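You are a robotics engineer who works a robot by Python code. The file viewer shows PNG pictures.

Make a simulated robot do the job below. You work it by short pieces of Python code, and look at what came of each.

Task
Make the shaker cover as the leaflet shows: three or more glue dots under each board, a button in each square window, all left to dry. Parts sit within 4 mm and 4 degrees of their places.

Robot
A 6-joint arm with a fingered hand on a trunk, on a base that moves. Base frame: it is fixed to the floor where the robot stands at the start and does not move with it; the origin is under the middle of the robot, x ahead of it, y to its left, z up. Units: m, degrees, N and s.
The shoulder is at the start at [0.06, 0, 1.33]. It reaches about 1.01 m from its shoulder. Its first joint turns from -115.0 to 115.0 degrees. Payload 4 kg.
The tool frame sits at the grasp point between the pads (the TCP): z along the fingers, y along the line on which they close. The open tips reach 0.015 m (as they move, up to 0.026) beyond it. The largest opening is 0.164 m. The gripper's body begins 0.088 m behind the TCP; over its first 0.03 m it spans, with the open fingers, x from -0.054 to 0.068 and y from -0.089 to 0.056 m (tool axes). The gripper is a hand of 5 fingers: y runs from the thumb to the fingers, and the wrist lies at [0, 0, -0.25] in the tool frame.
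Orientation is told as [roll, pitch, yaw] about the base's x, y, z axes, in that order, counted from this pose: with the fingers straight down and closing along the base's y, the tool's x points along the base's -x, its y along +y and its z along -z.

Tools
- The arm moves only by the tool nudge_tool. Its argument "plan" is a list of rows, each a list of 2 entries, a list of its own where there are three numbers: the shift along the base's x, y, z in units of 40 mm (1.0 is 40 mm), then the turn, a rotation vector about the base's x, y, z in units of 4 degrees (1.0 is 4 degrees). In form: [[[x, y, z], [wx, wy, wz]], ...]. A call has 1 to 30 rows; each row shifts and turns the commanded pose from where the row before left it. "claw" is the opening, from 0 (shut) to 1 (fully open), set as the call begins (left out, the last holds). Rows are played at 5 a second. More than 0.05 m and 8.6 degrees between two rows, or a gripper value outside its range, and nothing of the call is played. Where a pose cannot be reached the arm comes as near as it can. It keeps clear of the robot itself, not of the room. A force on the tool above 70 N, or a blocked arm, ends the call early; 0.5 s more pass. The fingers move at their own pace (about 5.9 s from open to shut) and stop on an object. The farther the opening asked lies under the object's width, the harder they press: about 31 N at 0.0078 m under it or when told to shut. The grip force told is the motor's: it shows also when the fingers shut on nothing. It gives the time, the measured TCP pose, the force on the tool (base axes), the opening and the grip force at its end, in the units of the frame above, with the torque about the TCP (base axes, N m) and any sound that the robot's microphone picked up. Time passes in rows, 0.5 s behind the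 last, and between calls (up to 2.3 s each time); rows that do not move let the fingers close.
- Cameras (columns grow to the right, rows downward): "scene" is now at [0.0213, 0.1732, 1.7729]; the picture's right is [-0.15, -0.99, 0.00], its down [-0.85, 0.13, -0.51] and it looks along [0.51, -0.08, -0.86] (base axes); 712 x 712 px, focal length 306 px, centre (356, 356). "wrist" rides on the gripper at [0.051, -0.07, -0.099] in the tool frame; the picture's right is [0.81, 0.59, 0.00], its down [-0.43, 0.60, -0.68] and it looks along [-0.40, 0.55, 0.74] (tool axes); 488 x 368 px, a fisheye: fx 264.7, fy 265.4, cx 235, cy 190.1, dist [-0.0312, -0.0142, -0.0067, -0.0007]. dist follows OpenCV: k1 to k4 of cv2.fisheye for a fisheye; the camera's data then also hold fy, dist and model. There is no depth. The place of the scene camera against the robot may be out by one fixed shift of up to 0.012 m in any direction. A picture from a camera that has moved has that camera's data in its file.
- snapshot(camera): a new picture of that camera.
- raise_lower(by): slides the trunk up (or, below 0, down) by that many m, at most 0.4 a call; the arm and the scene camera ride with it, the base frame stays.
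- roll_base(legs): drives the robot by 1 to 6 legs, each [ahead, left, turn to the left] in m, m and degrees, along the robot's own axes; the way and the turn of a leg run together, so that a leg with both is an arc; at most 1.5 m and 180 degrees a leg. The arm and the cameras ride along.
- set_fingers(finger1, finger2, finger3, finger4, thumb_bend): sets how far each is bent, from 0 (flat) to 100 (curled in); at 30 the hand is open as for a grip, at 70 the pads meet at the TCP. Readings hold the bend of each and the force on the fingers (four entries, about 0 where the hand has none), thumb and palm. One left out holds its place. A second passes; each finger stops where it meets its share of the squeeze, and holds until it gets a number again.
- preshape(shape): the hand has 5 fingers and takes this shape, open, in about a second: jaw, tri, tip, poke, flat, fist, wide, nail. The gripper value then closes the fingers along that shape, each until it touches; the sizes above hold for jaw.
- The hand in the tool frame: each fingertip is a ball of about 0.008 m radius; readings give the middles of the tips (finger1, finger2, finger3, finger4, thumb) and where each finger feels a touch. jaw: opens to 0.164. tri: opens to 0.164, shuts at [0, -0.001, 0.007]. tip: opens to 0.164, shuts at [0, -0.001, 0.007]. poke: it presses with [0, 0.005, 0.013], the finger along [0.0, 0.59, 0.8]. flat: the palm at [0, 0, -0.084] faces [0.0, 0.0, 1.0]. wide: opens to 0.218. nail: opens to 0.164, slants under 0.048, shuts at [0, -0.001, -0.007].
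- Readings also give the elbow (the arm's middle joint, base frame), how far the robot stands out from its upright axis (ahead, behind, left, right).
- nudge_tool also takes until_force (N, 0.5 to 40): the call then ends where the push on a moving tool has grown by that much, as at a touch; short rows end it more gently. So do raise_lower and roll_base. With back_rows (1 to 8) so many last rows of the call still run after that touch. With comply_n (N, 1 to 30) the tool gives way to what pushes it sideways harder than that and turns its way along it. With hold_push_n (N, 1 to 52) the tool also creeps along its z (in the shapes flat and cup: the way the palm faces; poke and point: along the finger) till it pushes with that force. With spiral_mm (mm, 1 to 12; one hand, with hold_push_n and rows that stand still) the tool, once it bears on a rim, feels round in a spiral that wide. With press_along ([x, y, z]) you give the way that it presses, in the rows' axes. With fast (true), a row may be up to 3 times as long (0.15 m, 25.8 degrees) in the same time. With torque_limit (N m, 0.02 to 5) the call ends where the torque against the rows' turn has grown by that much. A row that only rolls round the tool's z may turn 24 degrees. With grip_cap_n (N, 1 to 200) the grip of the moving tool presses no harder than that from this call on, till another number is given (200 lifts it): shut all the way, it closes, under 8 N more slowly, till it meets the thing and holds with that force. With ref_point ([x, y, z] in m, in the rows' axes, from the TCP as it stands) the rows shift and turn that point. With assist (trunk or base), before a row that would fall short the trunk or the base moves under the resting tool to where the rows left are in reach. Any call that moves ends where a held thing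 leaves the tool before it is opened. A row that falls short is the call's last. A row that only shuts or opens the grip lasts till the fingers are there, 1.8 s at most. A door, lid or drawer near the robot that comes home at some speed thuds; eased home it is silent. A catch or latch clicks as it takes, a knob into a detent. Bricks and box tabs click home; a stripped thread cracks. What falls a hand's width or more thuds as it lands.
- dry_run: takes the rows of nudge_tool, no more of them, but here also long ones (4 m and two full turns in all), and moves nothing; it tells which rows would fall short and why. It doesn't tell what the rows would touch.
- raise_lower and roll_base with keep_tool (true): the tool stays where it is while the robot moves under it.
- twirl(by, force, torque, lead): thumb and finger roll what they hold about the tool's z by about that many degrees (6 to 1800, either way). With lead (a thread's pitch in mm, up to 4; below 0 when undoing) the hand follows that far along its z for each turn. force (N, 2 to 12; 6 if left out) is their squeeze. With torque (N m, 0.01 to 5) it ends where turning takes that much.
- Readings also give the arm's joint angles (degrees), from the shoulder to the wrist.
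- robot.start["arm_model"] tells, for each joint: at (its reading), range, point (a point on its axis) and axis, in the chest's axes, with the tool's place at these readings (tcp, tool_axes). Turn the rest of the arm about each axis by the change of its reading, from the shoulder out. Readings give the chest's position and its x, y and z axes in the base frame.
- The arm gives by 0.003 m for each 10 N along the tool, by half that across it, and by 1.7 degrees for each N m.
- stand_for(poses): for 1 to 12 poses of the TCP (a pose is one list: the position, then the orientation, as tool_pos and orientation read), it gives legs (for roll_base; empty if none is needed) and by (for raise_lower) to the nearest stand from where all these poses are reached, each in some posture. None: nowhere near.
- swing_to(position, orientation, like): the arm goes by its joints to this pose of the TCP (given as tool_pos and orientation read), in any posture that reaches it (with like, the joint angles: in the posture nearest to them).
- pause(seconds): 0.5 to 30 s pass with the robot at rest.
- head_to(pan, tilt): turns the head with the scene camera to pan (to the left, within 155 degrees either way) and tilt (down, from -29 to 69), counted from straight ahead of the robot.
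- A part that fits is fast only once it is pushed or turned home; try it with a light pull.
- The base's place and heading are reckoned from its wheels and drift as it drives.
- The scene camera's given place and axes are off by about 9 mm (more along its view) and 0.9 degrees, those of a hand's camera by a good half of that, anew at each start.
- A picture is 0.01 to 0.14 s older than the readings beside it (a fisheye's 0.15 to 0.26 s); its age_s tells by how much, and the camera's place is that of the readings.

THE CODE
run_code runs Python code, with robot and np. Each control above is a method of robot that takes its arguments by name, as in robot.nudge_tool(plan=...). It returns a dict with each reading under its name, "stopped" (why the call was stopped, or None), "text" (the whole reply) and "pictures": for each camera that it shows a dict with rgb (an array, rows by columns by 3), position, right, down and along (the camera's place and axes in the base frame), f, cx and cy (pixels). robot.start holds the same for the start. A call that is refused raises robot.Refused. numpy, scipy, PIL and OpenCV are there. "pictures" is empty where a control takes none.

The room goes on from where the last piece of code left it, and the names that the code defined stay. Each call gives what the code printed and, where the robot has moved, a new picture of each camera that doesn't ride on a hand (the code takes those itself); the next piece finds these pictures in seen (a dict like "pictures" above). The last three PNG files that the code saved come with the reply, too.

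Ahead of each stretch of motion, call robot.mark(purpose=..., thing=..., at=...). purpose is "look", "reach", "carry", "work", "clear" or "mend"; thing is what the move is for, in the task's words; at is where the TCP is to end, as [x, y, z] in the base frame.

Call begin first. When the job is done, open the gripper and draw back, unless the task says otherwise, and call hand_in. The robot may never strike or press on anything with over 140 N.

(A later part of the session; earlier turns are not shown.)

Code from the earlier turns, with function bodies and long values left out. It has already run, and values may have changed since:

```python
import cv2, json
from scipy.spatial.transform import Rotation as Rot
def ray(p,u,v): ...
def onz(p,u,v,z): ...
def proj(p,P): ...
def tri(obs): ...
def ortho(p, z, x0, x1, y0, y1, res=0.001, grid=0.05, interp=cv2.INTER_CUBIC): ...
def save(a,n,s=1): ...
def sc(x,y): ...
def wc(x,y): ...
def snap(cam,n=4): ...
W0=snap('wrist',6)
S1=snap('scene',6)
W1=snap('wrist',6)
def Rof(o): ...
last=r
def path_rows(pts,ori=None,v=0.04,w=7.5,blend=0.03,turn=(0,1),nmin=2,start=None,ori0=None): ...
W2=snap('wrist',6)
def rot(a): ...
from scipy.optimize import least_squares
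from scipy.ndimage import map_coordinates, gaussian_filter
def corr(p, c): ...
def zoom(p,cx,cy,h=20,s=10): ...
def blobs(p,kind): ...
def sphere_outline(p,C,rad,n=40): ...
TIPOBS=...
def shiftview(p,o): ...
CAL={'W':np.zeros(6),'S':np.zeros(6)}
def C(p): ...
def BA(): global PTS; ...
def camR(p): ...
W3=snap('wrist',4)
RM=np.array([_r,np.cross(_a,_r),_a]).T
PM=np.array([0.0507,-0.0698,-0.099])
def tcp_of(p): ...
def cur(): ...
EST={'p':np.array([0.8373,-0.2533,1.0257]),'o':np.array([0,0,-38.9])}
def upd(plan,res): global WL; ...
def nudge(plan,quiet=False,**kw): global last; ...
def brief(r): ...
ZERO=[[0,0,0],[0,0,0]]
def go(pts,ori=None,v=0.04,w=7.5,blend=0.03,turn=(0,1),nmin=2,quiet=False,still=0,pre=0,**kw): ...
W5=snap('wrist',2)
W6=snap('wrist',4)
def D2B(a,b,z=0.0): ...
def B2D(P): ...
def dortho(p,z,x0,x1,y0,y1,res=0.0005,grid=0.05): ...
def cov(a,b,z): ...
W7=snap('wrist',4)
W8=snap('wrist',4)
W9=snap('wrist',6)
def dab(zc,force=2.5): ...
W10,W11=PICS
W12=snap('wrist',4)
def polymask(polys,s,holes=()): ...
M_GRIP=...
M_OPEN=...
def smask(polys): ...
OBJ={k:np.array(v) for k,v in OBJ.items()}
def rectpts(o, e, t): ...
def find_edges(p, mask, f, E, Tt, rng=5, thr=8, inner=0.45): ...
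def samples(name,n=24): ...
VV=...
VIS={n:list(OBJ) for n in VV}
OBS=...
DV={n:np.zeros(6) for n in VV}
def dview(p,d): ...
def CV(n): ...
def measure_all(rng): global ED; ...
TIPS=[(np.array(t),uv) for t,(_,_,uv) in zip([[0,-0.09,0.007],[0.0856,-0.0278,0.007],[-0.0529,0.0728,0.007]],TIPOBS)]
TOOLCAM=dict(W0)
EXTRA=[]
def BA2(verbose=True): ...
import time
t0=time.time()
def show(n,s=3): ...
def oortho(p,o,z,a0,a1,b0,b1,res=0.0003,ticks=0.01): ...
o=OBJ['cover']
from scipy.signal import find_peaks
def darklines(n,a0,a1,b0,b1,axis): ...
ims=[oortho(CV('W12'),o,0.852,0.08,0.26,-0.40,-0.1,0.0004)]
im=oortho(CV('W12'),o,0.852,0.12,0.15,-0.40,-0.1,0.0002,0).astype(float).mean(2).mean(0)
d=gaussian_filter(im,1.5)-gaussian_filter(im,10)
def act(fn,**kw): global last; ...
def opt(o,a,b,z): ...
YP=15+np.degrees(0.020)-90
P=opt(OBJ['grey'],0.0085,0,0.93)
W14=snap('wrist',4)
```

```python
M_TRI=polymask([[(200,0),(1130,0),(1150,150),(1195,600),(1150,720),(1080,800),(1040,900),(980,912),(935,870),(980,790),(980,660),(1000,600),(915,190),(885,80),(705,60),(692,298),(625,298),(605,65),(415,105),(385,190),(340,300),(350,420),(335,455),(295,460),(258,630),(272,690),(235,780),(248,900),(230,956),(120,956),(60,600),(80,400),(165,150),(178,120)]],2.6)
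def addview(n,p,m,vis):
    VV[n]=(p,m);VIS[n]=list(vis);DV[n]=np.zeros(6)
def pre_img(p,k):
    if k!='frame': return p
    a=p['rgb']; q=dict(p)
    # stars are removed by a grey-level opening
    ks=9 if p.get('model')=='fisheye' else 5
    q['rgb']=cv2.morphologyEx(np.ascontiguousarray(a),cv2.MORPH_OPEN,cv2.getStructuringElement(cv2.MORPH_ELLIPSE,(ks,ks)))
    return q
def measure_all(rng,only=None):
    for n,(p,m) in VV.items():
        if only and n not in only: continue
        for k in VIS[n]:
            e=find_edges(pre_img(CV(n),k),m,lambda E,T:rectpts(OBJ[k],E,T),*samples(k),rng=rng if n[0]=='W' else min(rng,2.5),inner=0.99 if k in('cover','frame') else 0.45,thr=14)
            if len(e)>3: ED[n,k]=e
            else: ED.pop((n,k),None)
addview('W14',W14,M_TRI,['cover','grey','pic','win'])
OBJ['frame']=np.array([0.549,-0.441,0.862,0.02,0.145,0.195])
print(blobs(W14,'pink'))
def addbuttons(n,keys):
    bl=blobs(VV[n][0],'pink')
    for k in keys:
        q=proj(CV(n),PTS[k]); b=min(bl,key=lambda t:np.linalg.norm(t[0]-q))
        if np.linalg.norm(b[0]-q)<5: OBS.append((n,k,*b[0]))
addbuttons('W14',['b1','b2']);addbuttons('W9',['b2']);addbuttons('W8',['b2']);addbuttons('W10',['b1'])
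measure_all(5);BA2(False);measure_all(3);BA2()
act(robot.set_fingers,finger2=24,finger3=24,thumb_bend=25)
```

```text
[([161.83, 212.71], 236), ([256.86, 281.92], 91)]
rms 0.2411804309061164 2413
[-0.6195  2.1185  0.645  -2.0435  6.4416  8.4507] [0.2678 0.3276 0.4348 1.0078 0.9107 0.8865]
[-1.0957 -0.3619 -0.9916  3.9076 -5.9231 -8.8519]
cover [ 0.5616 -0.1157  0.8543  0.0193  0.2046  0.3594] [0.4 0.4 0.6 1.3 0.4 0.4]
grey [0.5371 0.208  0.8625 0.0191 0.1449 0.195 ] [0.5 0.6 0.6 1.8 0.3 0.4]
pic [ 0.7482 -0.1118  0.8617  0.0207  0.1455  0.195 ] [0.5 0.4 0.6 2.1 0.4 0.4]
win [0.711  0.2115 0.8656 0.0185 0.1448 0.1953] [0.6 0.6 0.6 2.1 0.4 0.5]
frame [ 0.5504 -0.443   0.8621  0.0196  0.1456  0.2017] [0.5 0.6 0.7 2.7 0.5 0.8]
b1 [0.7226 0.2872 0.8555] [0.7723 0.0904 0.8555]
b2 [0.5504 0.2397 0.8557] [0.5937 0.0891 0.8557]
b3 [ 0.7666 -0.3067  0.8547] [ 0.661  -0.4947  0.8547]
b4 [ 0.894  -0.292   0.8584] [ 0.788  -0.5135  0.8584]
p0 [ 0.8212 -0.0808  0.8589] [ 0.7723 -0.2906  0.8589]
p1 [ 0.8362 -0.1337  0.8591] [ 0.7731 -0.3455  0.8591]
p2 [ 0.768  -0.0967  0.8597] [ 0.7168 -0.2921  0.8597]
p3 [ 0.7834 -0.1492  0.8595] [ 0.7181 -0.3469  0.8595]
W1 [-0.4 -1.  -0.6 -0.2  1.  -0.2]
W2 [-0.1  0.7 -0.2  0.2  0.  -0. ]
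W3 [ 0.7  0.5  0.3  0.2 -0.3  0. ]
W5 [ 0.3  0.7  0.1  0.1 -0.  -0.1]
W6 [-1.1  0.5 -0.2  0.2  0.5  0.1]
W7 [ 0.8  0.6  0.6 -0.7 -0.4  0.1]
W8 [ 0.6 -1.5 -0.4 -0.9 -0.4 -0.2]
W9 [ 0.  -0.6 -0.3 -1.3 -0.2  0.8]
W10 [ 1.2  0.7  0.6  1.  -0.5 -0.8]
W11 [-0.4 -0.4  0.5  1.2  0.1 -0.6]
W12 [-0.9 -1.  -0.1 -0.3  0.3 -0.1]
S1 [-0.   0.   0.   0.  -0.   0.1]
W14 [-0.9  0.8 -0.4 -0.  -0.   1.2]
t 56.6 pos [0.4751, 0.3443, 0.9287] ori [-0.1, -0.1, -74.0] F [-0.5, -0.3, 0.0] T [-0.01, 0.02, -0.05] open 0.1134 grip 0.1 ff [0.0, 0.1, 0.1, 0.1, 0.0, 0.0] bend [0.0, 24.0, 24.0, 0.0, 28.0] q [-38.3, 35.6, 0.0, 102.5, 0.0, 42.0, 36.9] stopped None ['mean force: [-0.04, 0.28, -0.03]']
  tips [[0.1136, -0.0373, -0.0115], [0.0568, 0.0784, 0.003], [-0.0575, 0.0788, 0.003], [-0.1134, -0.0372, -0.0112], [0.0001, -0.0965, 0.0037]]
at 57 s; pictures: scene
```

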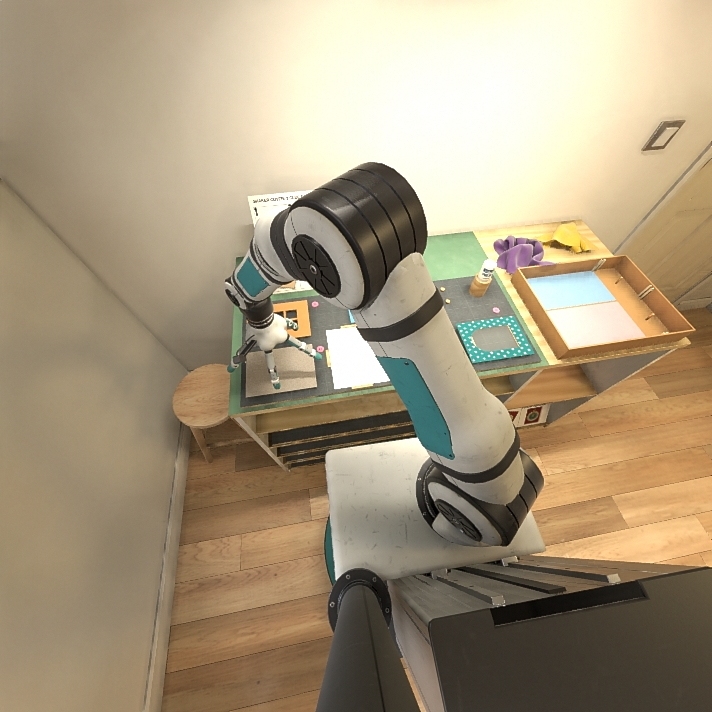

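```python
def locate(p,mask,keys,rng=4,free=None,prior=(0.001,0.001)):
    # pose of this view against the known objects
    d=np.zeros(6)
    for it,rg in enumerate((rng,2.5)):
        cam=dview(C(p),d)
        eds={k:find_edges(pre_img(cam,k),mask,lambda E,T:rectpts(OBJ[k],E,T),*samples(k,30),rng=rg,inner=0.99 if k in('cover','frame') else 0.45,thr=14) for k in keys}
        def f(x):
            cam=dview(C(p),x)
            rs=[np.sum((proj(cam,rectpts(OBJ[k],e[:,0],e[:,1]))-e[:,2:4])*e[:,4:6],1)/0.6 for k,e in eds.items() if len(e)]
            rs=np.concatenate(rs); rs=np.sign(rs)*np.sqrt(np.log1p(rs*rs))*0.7
            return np.r_[rs,x[:3]/prior[0],x[3:]/prior[1]]
        s=least_squares(f,d,x_scale=0.001); d=s.x
    T,o=tcp_of(dview(p,d))
    print('locate',{k:len(e) for k,e in eds.items()},'rms %.2f'%np.sqrt(np.mean(s.fun**2)),np.round(d*1000,1),'tcp',T,np.round(o,2))
    return T,o,dview(C(p),d)
EST['p']=tcp_of(dview(W14,DV['W14']))[0]
P=opt(OBJ['grey'],0.0085,0,0.8705)
go([P+[0,0,0.02],P],[0,0,YP],v=0.015,blend=0.01,still=1)
W15=snap('wrist',4)
M_TRI2=M_TRI|np.roll(M_TRI,(8,0),(0,1))|np.roll(M_TRI,(-12,-10),(0,1))
T,o,cam=locate(W15,M_TRI2,['grey','win','cover','pic']); print(T-P)
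save(rot(W15['rgb']),'a.png',2.6)
```

```text
t 58.2 pos [0.469, 0.3429, 0.868] ori [-0.1, -0.1, -74.0] F [0.5, -0.4, -0.3] T [-0.01, 0.03, -0.01] open 0.1134 grip 0.1 ff [0.0, 0.0, 0.1, 0.1, 0.1, 0.0] bend [0.0, 24.0, 24.0, 0.0, 28.0] q [-38.6, 41.9, 0.0, 102.6, 0.0, 35.5, 37.2] stopped None []
   pred [0.4732 0.3423 0.8705] cam [0.4707 0.3408 0.8691] [ -0.02  -0.17 -73.97] est [0.472  0.3422 0.8698]
locate {'grey': 31, 'win': 17, 'cover': 32, 'pic': 3} rms 0.21 [-0.3 -0.5  1.1  0.3  0.1  0.1] tcp [0.4704 0.3404 0.8702] [ -0.03  -0.16 -73.96]
[-0.0027 -0.0019 -0.0003]
at 58 s; pictures: scene, a.png
```

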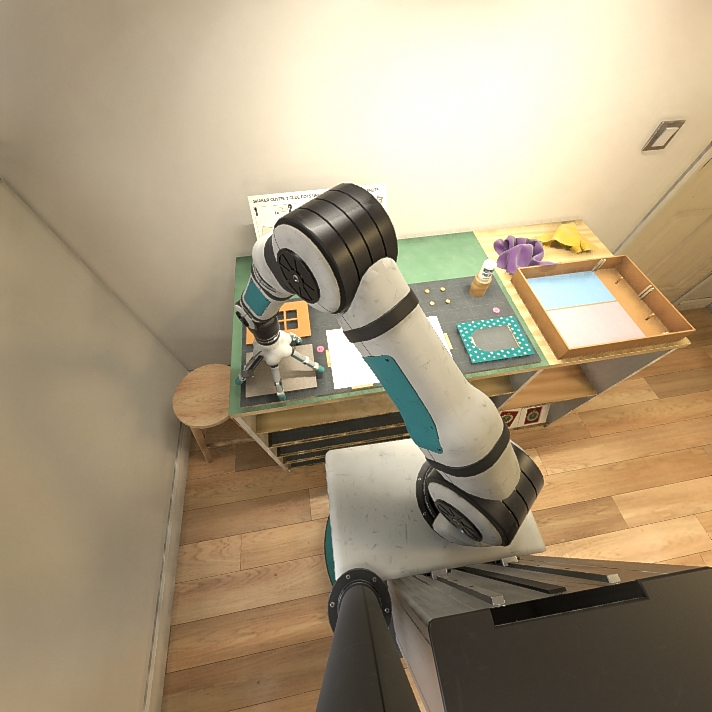

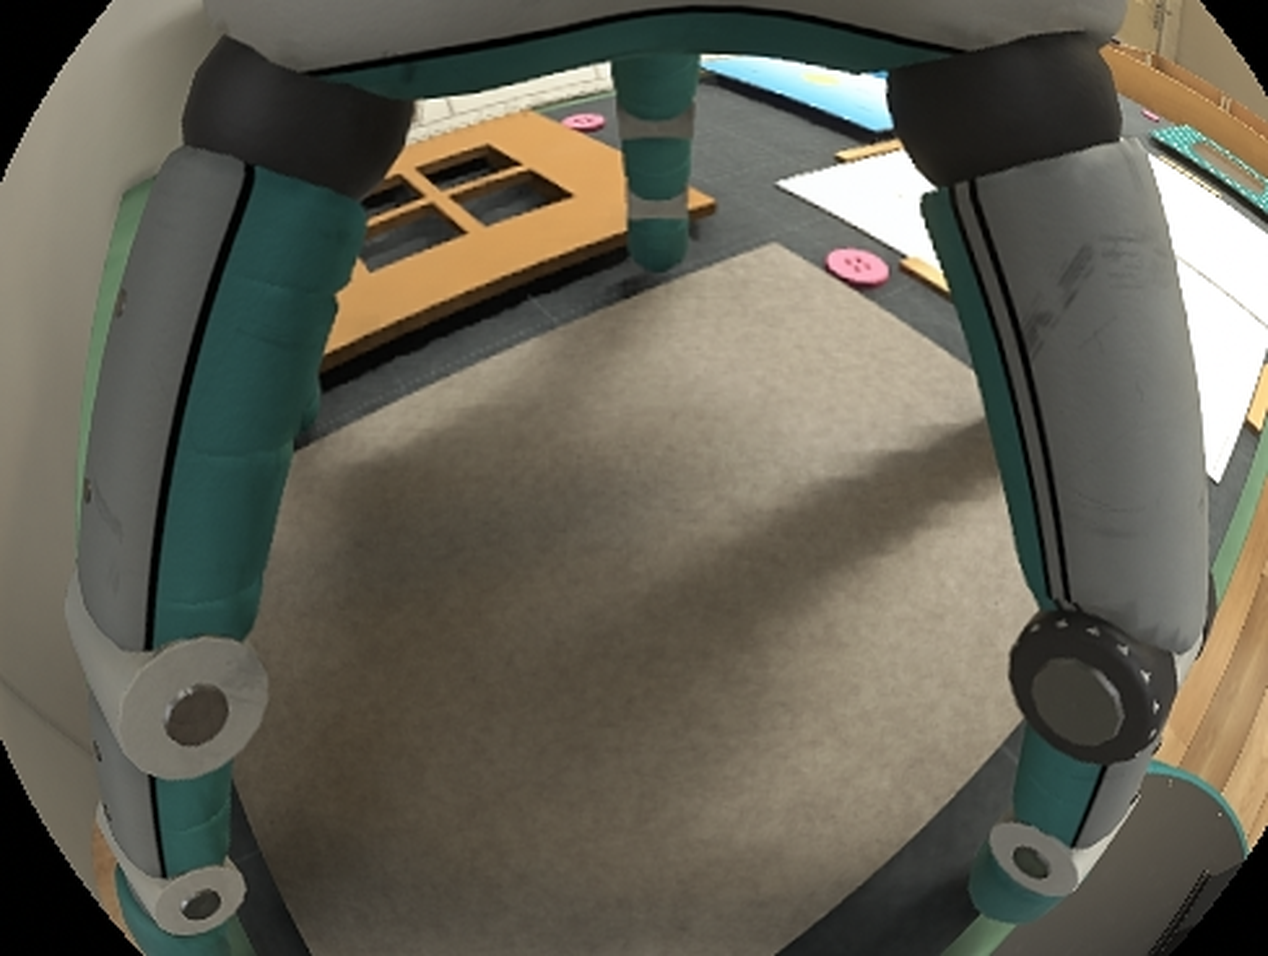

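```python
EST['p']=T
go([P],still=5,claw=0.85,grip_cap_n=8)
print(last['fingertips'])
W16=snap('wrist',4)
T,o,cam=locate(W16,M_TRI,['win','cover','pic']); print(T-P)
save(rot(W16['rgb']),'a.png',2.6)
```

```text
t 59.9 pos [0.4741, 0.3446, 0.8725] ori [-0.3, -0.2, -74.0] F [0.7, -0.5, 3.3] T [-0.05, 0.15, 0.02] open 0.155 grip 5.3 ff [0.0, 2.3, 2.4, 0.0, 4.5, 0.0] bend [14.0, 32.0, 32.0, 18.0, 32.0] q [-38.3, 42.0, 0.0, 101.6, 0.3, 36.6, 36.7] stopped None ['mean force: [0.45, -0.06, 2.78]', 'touch: [-, [0.0498, 0.0633, 0.0097], [-0.0499, 0.0645, 0.0092], -, [0.0002, -0.0808, 0.0109]]']
   pred [0.4732 0.3423 0.8705] cam [0.4747 0.3432 0.8733] [ -0.28  -0.21 -74.05] est [0.4736 0.3429 0.8713]
[[0.103, -0.0345, -0.0023], [0.0501, 0.0689, 0.0062], [-0.0515, 0.0688, 0.0071], [-0.0995, -0.0322, -0.0009], [-0.0005, -0.0854, 0.0061]]
locate {'win': 37, 'cover': 33, 'pic': 22} rms 0.29 [ 0.4 -0.6 -0.8  0.5  0.4  0. ] tcp [0.4751 0.3427 0.8725] [ -0.3   -0.18 -74.04]
[0.0019 0.0003 0.002 ]
at 60 s; pictures: scene, a.png
```

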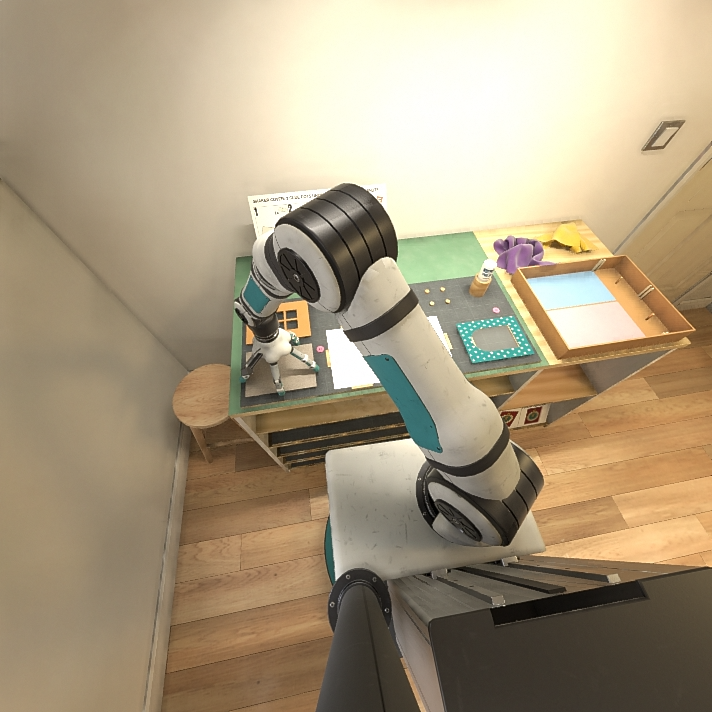

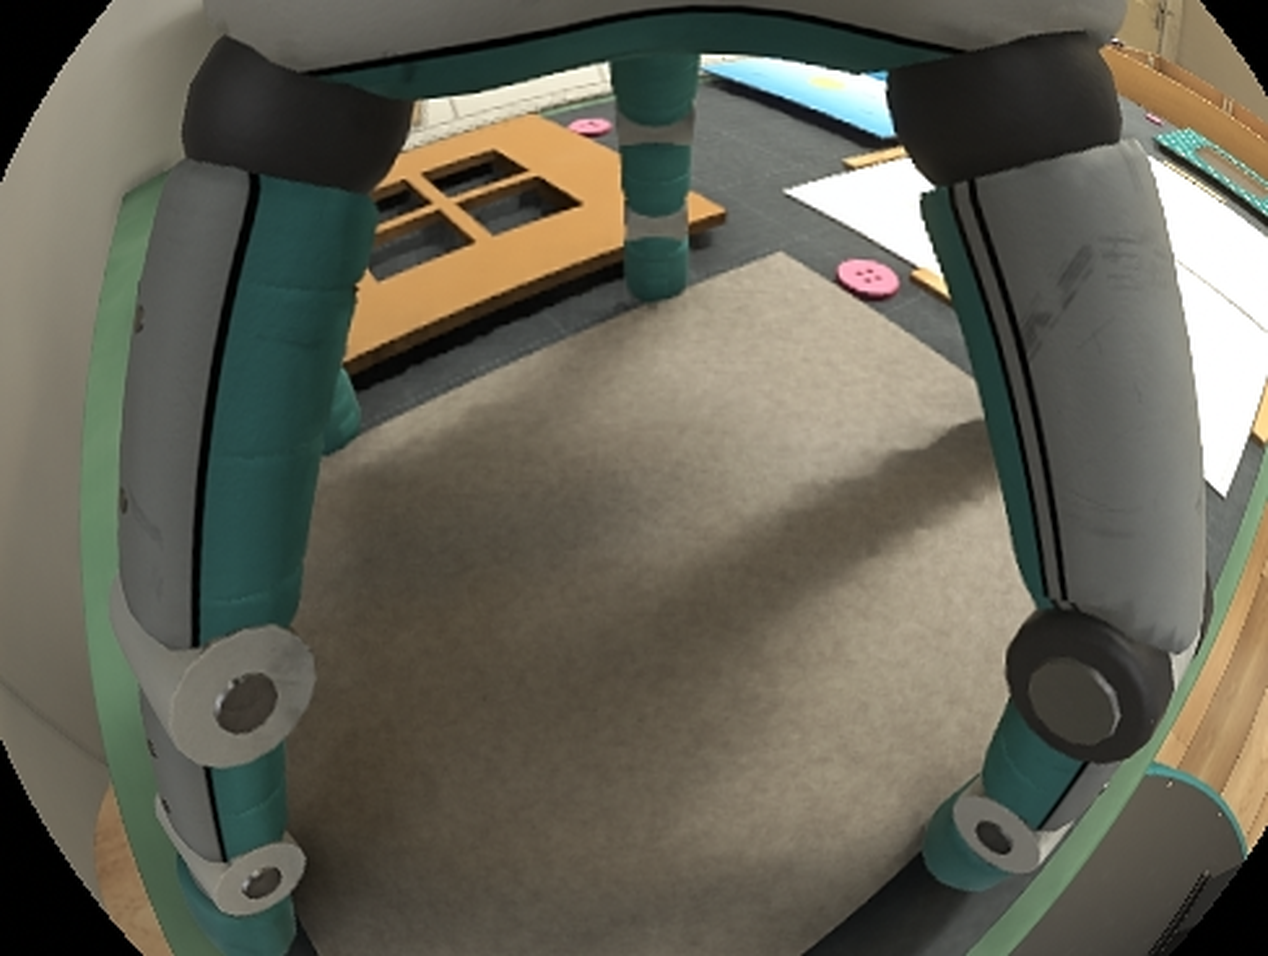

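```python
print(last['shape'])
d=robot.dry_run(plan=[ZERO]); print(d.keys(),d['text'])
W17=snap('wrist',4)
T,o,cam=locate(W17,M_TRI|M_OPEN,['win','cover','pic']); print(T-P)
save(rot(W17['rgb']),'a.png',2.6)
```

```text
tri
dict_keys(['stopped', 'text', 'every row is in reach', 'fingertips at the last pose, as now bent (base frame)', 'pictures']) every row is in reach
fingertips at the last pose, as now bent (base frame): [[0.412, 0.434, 0.873], [0.525, 0.411, 0.864], [0.553, 0.315, 0.864], [0.47, 0.239, 0.872], [0.39, 0.32, 0.865]]
locate {'win': 36, 'cover': 33, 'pic': 22} rms 0.29 [ 0.5 -0.6 -0.8  0.5  0.4  0. ] tcp [0.4751 0.3426 0.8725] [ -0.3   -0.18 -74.04]
[0.0019 0.0003 0.002 ]
at 60 s; pictures: scene, a.png
```

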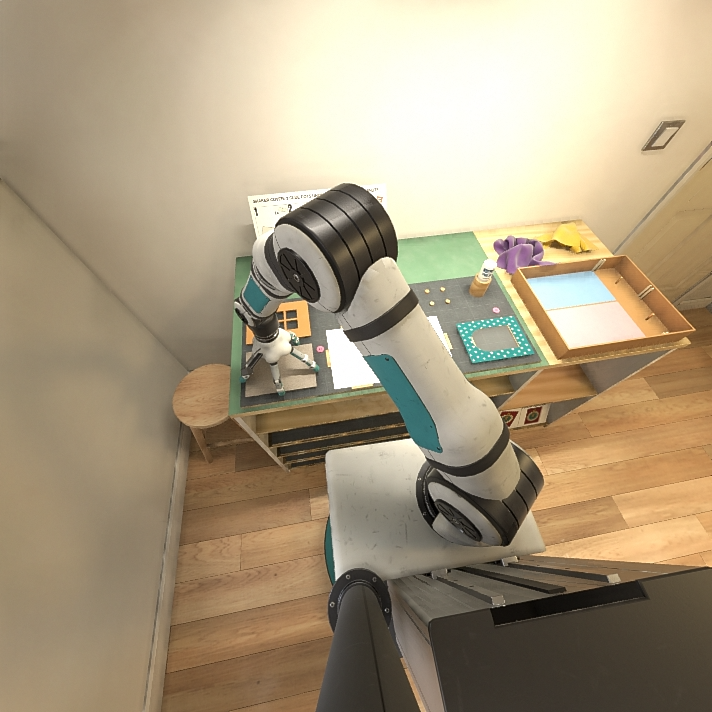

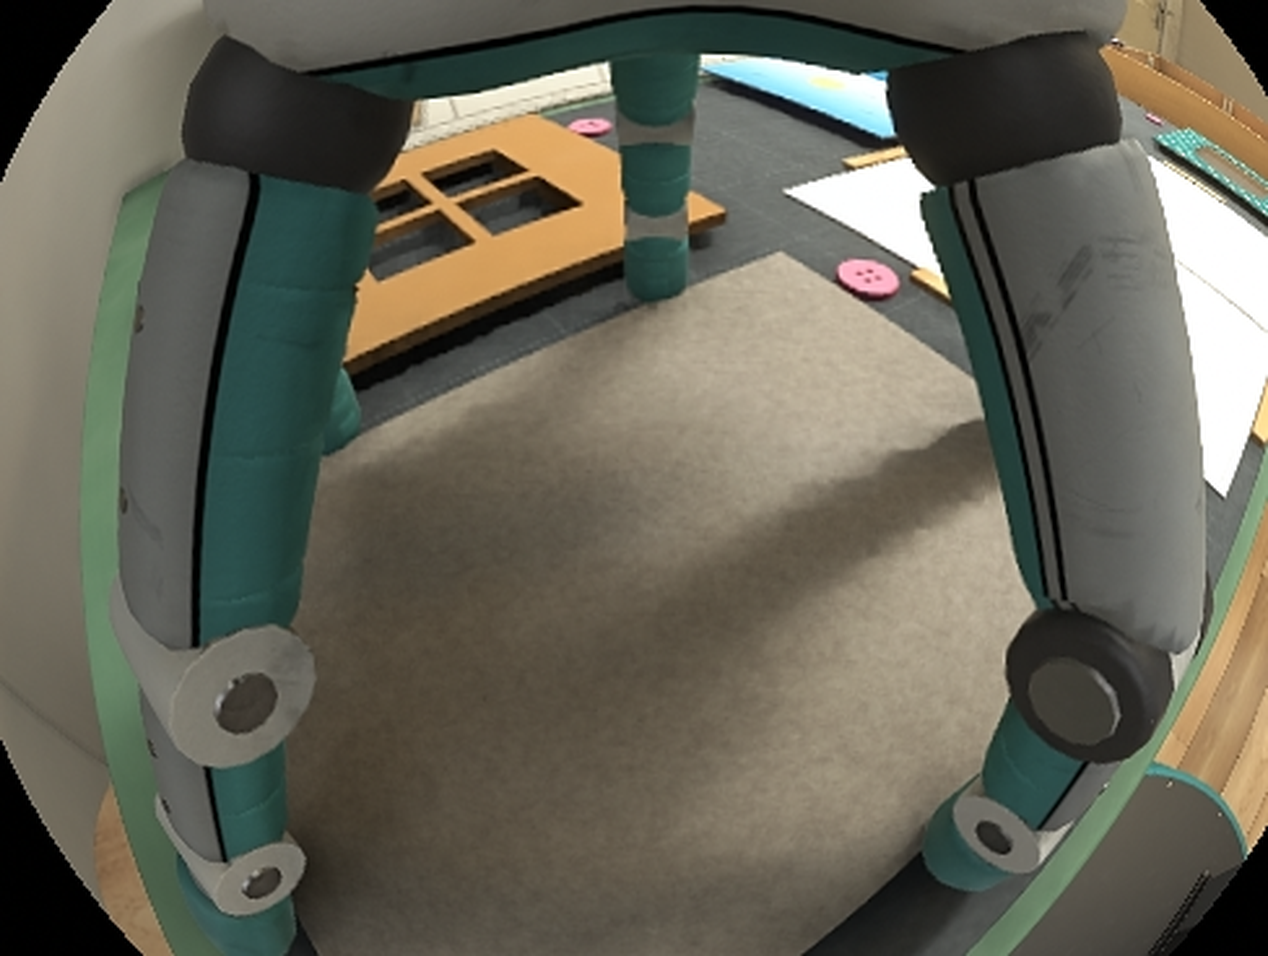

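```python
robot.mark(purpose='mend',thing='grey board',at=[0.4745,0.3426,0.8692])
EST['p']=T
nudge([ZERO,[[0,0,-0.001/0.04],[0,0,0]],[[0,0,-0.0012/0.04],[0,0,0]]],claw=1.0)
print(last['fingertips'])
W17=snap('wrist',4)
T,o,cam=locate(W17,M_TRI|M_OPEN,['win','cover','pic']); print(T-P)
save(rot(W17['rgb']),'a.png',2.0)
```

```text
t 61.8 pos [0.4726, 0.3437, 0.869] ori [-0.1, -0.2, -74.0] F [-0.5, 1.2, -0.2] T [0.0, 0.01, -0.02] open 0.1624 grip 0.1 ff [0.0, 0.0, 0.0, 0.1, 0.0, 0.0] bend [1.0, 30.0, 30.0, 0.0, 31.0] q [-38.3, 42.2, 0.0, 102.0, 0.0, 35.8, 36.9] stopped None []
   pred [0.4751 0.3426 0.8703] cam [0.4743 0.342  0.8677] [ -0.04  -0.11 -73.99] est [0.4745 0.3427 0.8696]
[[0.1105, -0.0359, -0.008], [0.052, 0.0724, 0.0059], [-0.0537, 0.0725, 0.0059], [-0.113, -0.0355, -0.0104], [0.0005, -0.09, 0.0058]]
locate {'win': 36, 'cover': 34, 'pic': 18} rms 0.21 [ 0.2 -0.8  1.  -0.1  0.2 -0.1] tcp [0.4744 0.3412 0.8686] [ -0.05  -0.11 -73.99]
[ 0.0012 -0.0011 -0.0019]
at 62 s; pictures: scene, a.png
```

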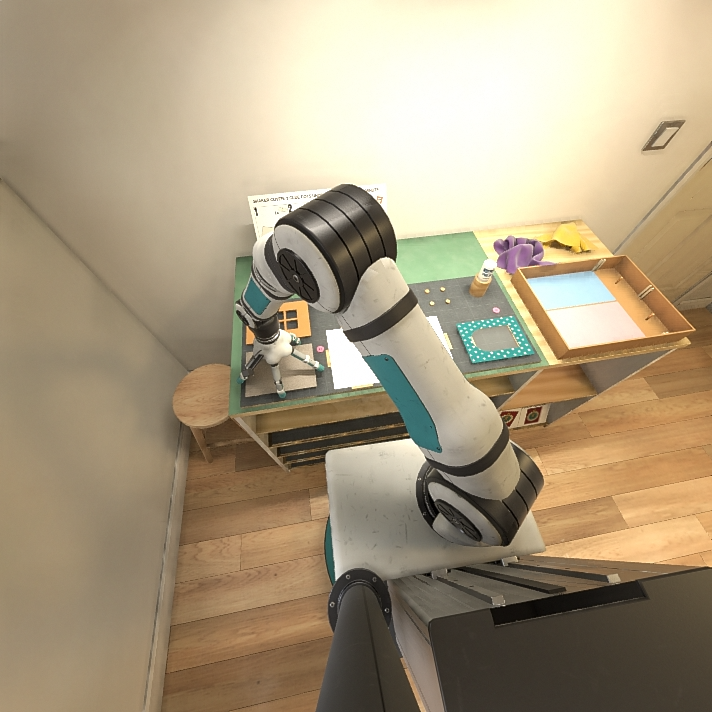

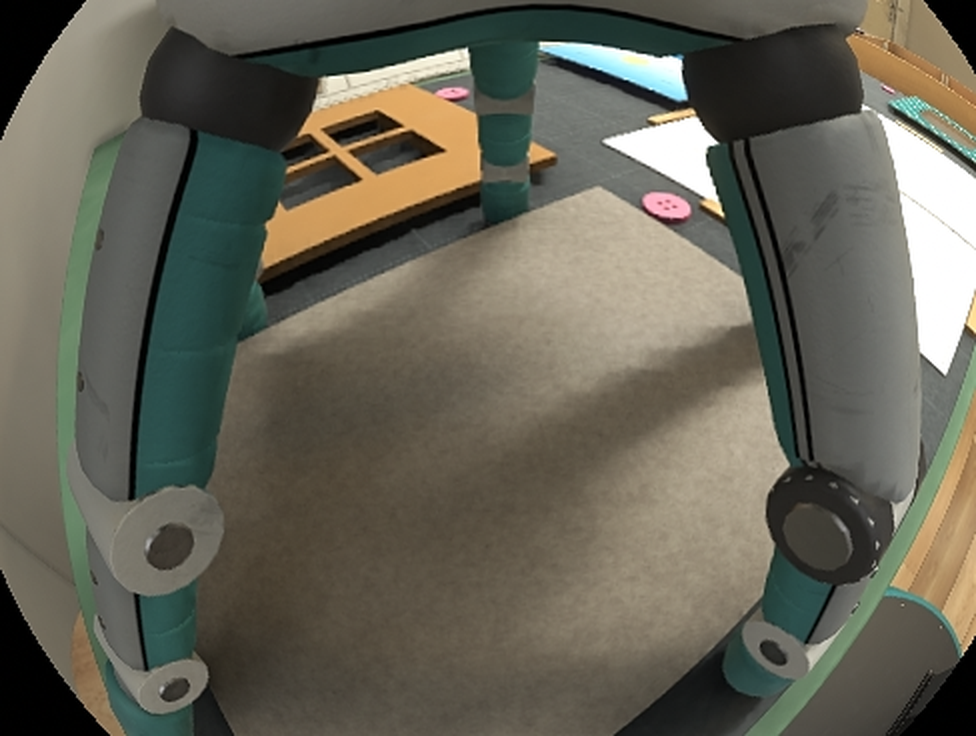

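```python
EST['p']=T
robot.mark(purpose='reach',thing='grey board',at=T.tolist())
nudge([ZERO]*4,claw=0.85,grip_cap_n=8)
print(last['fingertips'])
W18=snap('wrist',4)
save(rot(W18['rgb']),'a.png',2.0)
```

```text
t 63.5 pos [0.4721, 0.3432, 0.8699] ori [-0.2, -0.2, -74.0] F [0.4, 0.0, 1.8] T [-0.04, 0.1, 0.02] open 0.1591 grip 8.0 ff [0.7, 4.0, 4.4, 1.6, 7.4, 0.0] bend [16.0, 32.0, 32.0, 21.0, 31.0] q [-38.3, 42.2, 0.0, 101.9, 0.2, 36.0, 36.8] stopped None ['mean force: [0.41, 0.08, 0.63]', 'touch: [[0.1004, -0.0328, 0.0067], [0.0496, 0.0642, 0.0067], [-0.0502, 0.0641, 0.0067], [-0.0939, -0.0306, 0.0071], [0.0, -0.081, 0.0078]]']
   pred [0.4744 0.3412 0.8686] cam [0.473  0.3408 0.8701] [ -0.25  -0.07 -74.05] est [0.4737 0.3415 0.8691]
[[0.1002, -0.0329, -0.0001], [0.0498, 0.0701, 0.0064], [-0.0504, 0.0699, 0.0066], [-0.0967, -0.0316, 0.0012], [0.0001, -0.0862, 0.007]]
at 64 s; pictures: scene, a.png
```

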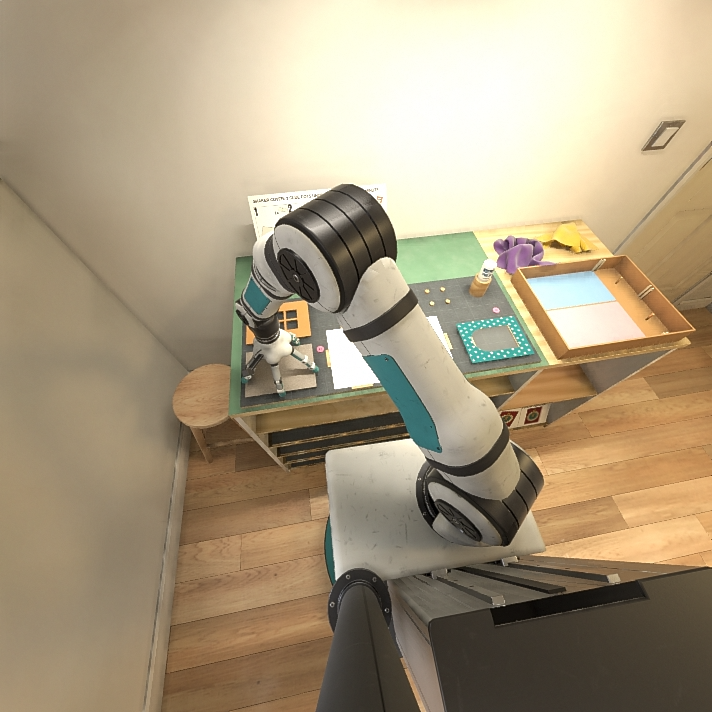

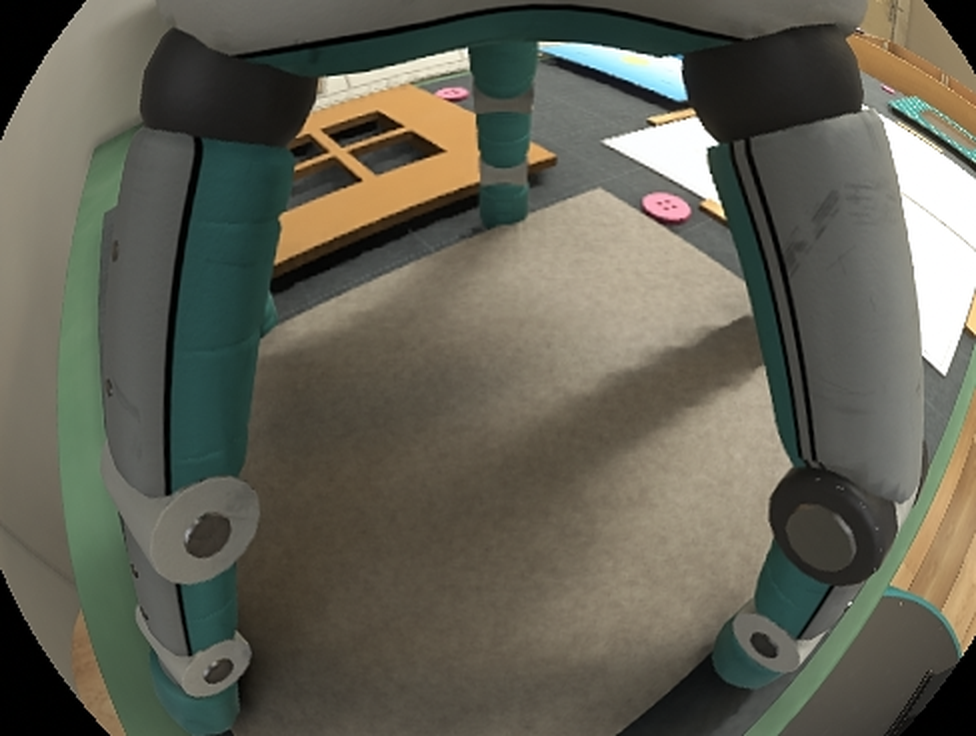

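```python
act(robot.set_fingers,finger1=3,finger4=3)
W19=snap('wrist',4)
save(rot(W19['rgb']),'a.png',2.0)
```

```text
t 64.5 pos [0.4719, 0.3434, 0.8695] ori [-0.2, -0.2, -74.0] F [0.6, 0.9, 1.3] T [0.01, 0.06, 0.03] open 0.1025 grip 8.3 ff [0.0, 4.4, 4.1, 0.0, 8.3, 0.0] bend [13.0, 32.0, 32.0, 13.0, 32.0] q [-38.3, 42.2, 0.0, 101.9, 0.2, 35.9, 36.8] stopped None ['mean force: [0.48, 0.19, 1.01]', 'touch: [-, [0.0502, 0.0634, 0.0079], [-0.0495, 0.0643, 0.0072], -, [0.0002, -0.0804, 0.007]]']
  tips [[0.105, -0.0342, -0.0045], [0.0498, 0.0701, 0.0064], [-0.0504, 0.0699, 0.0066], [-0.1057, -0.0344, -0.0049], [0.0001, -0.0866, 0.0071]]
at 65 s; pictures: scene, a.png
```

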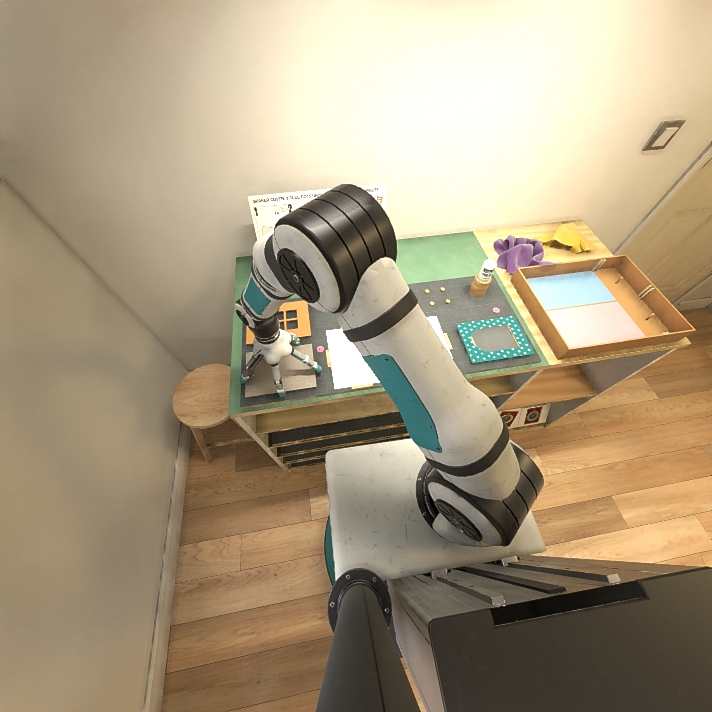

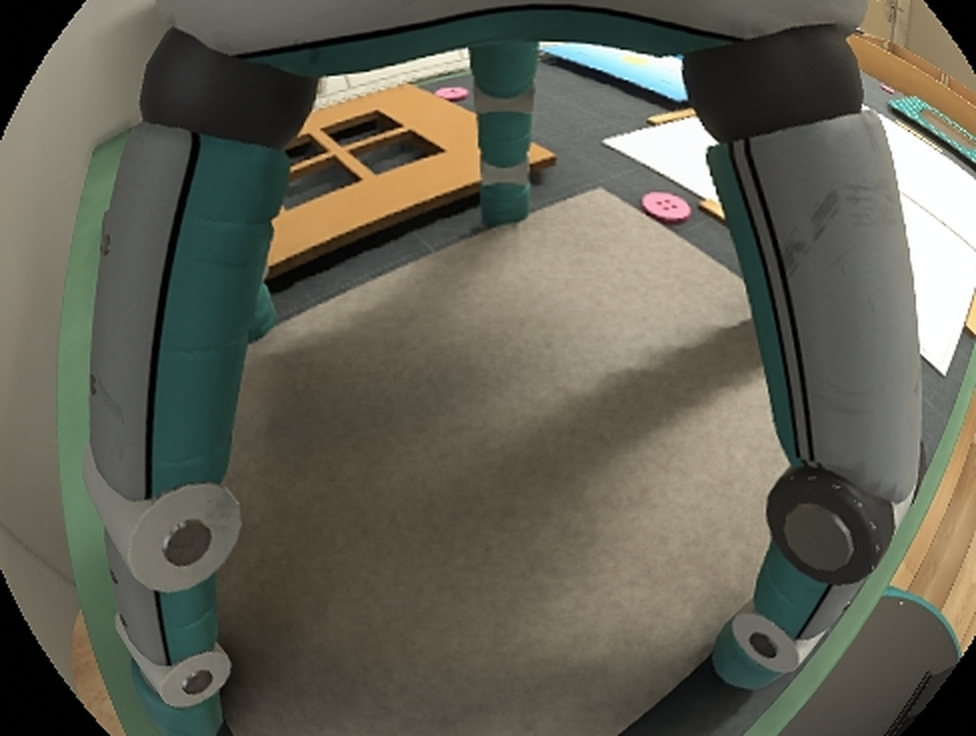

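```python
YL=15+np.degrees(OBJ['cover'][3])-180
P=opt(OBJ['cover'],0,0.094,0.895)
robot.mark(purpose='carry',thing='grey board',at=[P[0],P[1],0.864])
def lift_carry(pts,ori,first=(0.003,0.007),**kw):
    st=EST['p']+[0,0,sum(first)]
    rows=[[[0,0,d/0.04],[0,0,0]] for d in first]+path_rows(pts,ori,start=st,ori0=EST['o'],**kw)+[ZERO]
    assert len(rows)<=30,len(rows)
    return nudge(rows)
lift_carry([EST['p']+[0,0,0.055],P+[0,0,0.025],P],[0,0,YL],v=0.03,w=7.5,blend=0.025,turn=(0.08,0.92))
W20=snap('wrist',4);S20=snap('scene',4)
save(rot(W20['rgb']),'a.png',2.6)
```

```text
t 65.6 pos [0.472, 0.3412, 0.9047] ori [-0.1, -0.1, -75.9] F [0.4, -0.1, -0.3] T [0.01, -0.02, -0.01] open 0.1026 grip 0.1 ff [0.0, 0.1, 0.1, 0.1, 0.0, 0.0] bend [8.0, 35.0, 35.0, 8.0, 34.0] q [-38.3, 37.8, 0.0, 103.1, 0.1, 39.1, 38.8] stopped stopped in row 4: the held thing left the tool; the commanded pose is now the measured one ['stopped in row 4: the held thing left the tool; the commanded pose is now the measured one']
   pred [0.5464 0.1239 0.895 ] cam [0.4728 0.3398 0.9045] [ -0.06  -0.1  -76.01] est [0.4724 0.3405 0.9046]
at 66 s; pictures: scene, a.png
```

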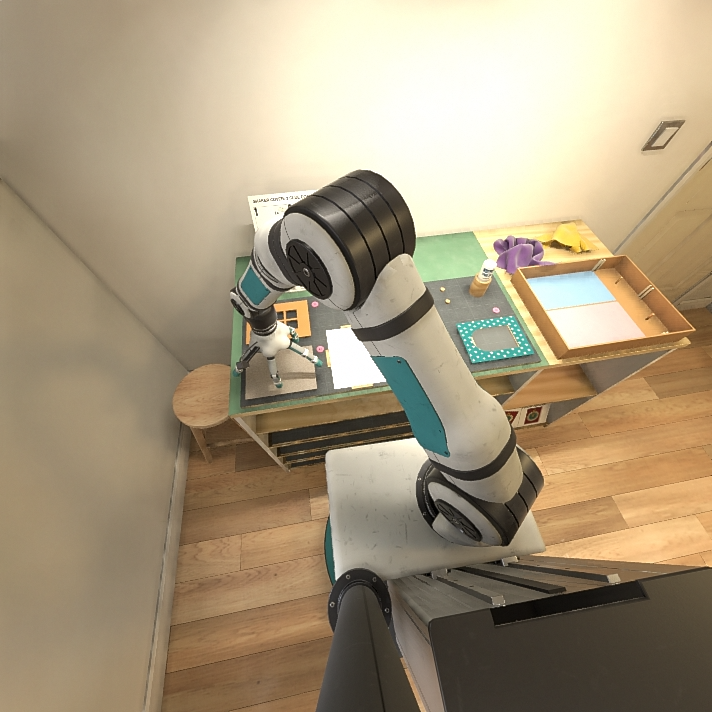

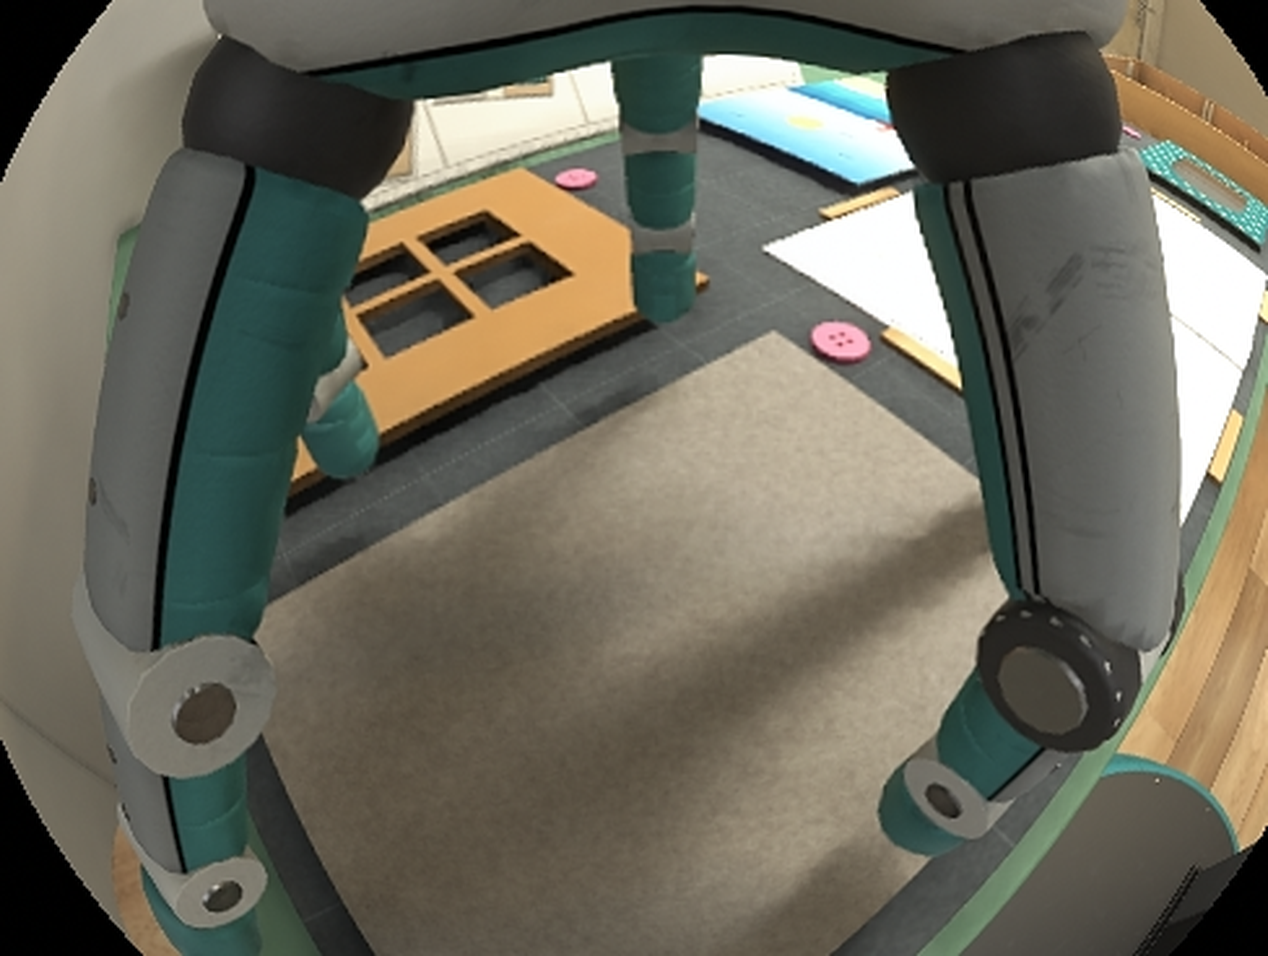

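```python
tc=corr(TOOLCAM,CAL['W'])
def onplane(u,v,s,nrm,off):
    u,v=487-(u/s-0.5+0.5/s),367-(v/s-0.5+0.5/s)
    d=ray(tc,u,v);o=tc['position'];nrm=np.array(nrm,float)
    return o+d*(off-o@nrm)/(d@nrm)
for name,s,pts,tip in [('b32',2,[(822,535),(763,645)],[-0.0866,0.007]),('b30',2.6,[(1052,682),(1001,845)],[-0.09,0.007]),('b34',2.6,[(1043,680),(943,799)],[-0.080,0.007]),('b25',2.6,[(1075,703),(1030,862)],[-0.0965,0.0037]),('b62',2,[(686,468),(575,458)],[-0.022,0.007])]:
    for o1,o2 in [(0.0125,0.0105),(0.0135,0.0115)]:
        a=onplane(*pts[0],s,[1,0,0],o1)[1:];b=onplane(*pts[1],s,[1,0,0],o2)[1:];t=np.array(tip)
        print(name,a,b,t,'len',np.linalg.norm(b-a).round(4),np.linalg.norm(t-b).round(4),'slant in',np.degrees(np.arctan2(*(b-a))).round(1),np.degrees(np.arctan2(*(t-b))).round(1))
print(last['fingertips'])
def fitobj(cam,mask,k,o0,free=(0,1,3),rng=6,pr=None):
    o=np.array(o0,float); free=list(free)
    for rg in(rng,3,2):
        e=find_edges(pre_img(cam,k),mask,lambda E,T:rectpts(o,E,T),*samples(k,40),rng=rg,inner=0.99 if k in('cover','frame') else 0.45,thr=14)
        def f(x):
            q=o.copy();q[free]=x
            rs=np.sum((proj(cam,rectpts(q,e[:,0],e[:,1]))-e[:,2:4])*e[:,4:6],1)/0.6
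            return np.r_[np.sign(rs)*np.sqrt(np.log1p(rs*rs)),(x-np.array(o0)[free])/(0.02 if pr is None else np.array(pr))]
        s=least_squares(f,o[free],x_scale=0.001);o[free]=s.x
    print('fit',k,np.bincount(e[:,0].astype(int),minlength=4),'rms %.2f'%np.sqrt(np.mean(s.fun**2)),o,'d',np.round((o-o0)*1000,1))
    return o
T,o,cam=locate(W20,M_TRI|M_OPEN,['win','cover','pic'])
og=fitobj(cam,M_TRI,'grey',OBJ['grey'])
u,v=proj(C(S20),T); save(zoom(S20,u,v,60,9),'b.png')
save(np.hstack([rot(zoom(W20,125,55,45,7)),rot(zoom(W20,355,205,45,7))]),'a.png')
```

```text
b32 [-0.0744 -0.0534] [-0.0832 -0.0206] [-0.0866  0.007 ] len 0.0339 0.0279 slant in -15.1 -6.9
b32 [-0.0742 -0.0547] [-0.0829 -0.0227] [-0.0866  0.007 ] len 0.0331 0.0299 slant in -15.1 -7.2
b30 [-0.0724 -0.0532] [-0.0847 -0.0212] [-0.09   0.007] len 0.0343 0.0287 slant in -21.0 -10.6
b30 [-0.0723 -0.0545] [-0.0843 -0.0232] [-0.09   0.007] len 0.0335 0.0307 slant in -20.9 -10.7
b34 [-0.0717 -0.0525] [-0.0746 -0.0187] [-0.08   0.007] len 0.034 0.0263 slant in -4.9 -11.8
b34 [-0.0716 -0.0538] [-0.0745 -0.0208] [-0.08   0.007] len 0.0331 0.0284 slant in -4.9 -11.3
b25 [-0.0753 -0.0533] [-0.089  -0.0234] [-0.0965  0.0037] len 0.0329 0.0281 slant in -24.7 -15.4
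b25 [-0.0751 -0.0546] [-0.0885 -0.0254] [-0.0965  0.0037] len 0.0321 0.0302 slant in -24.6 -15.4
b62 [-0.056  -0.0445] [-0.0357 -0.0192] [-0.022  0.007] len 0.0324 0.0296 slant in 38.7 27.6
b62 [-0.0563 -0.046 ] [-0.0365 -0.0213] [-0.022  0.007] len 0.0316 0.0318 slant in 38.7 27.2
[[0.1093, -0.0361, -0.008], [0.0484, 0.0621, 0.009], [-0.0485, 0.0635, 0.0083], [-0.1112, -0.0365, -0.0107], [-0.0003, -0.0744, 0.0104]]
locate {'win': 41, 'cover': 39, 'pic': 39} rms 0.53 [ 1.2  1.7 -3.   0.8  0.9  1.2] tcp [0.474  0.3417 0.9014] [ -0.1   -0.04 -75.94]
fit grey [37  4 15 21] rms 0.17 [0.5314 0.2094 0.8625 0.0145 0.1449 0.195 ] d [-5.7  1.4  0.  -4.5  0.   0. ]
at 66 s; pictures: b.png, a.png
```

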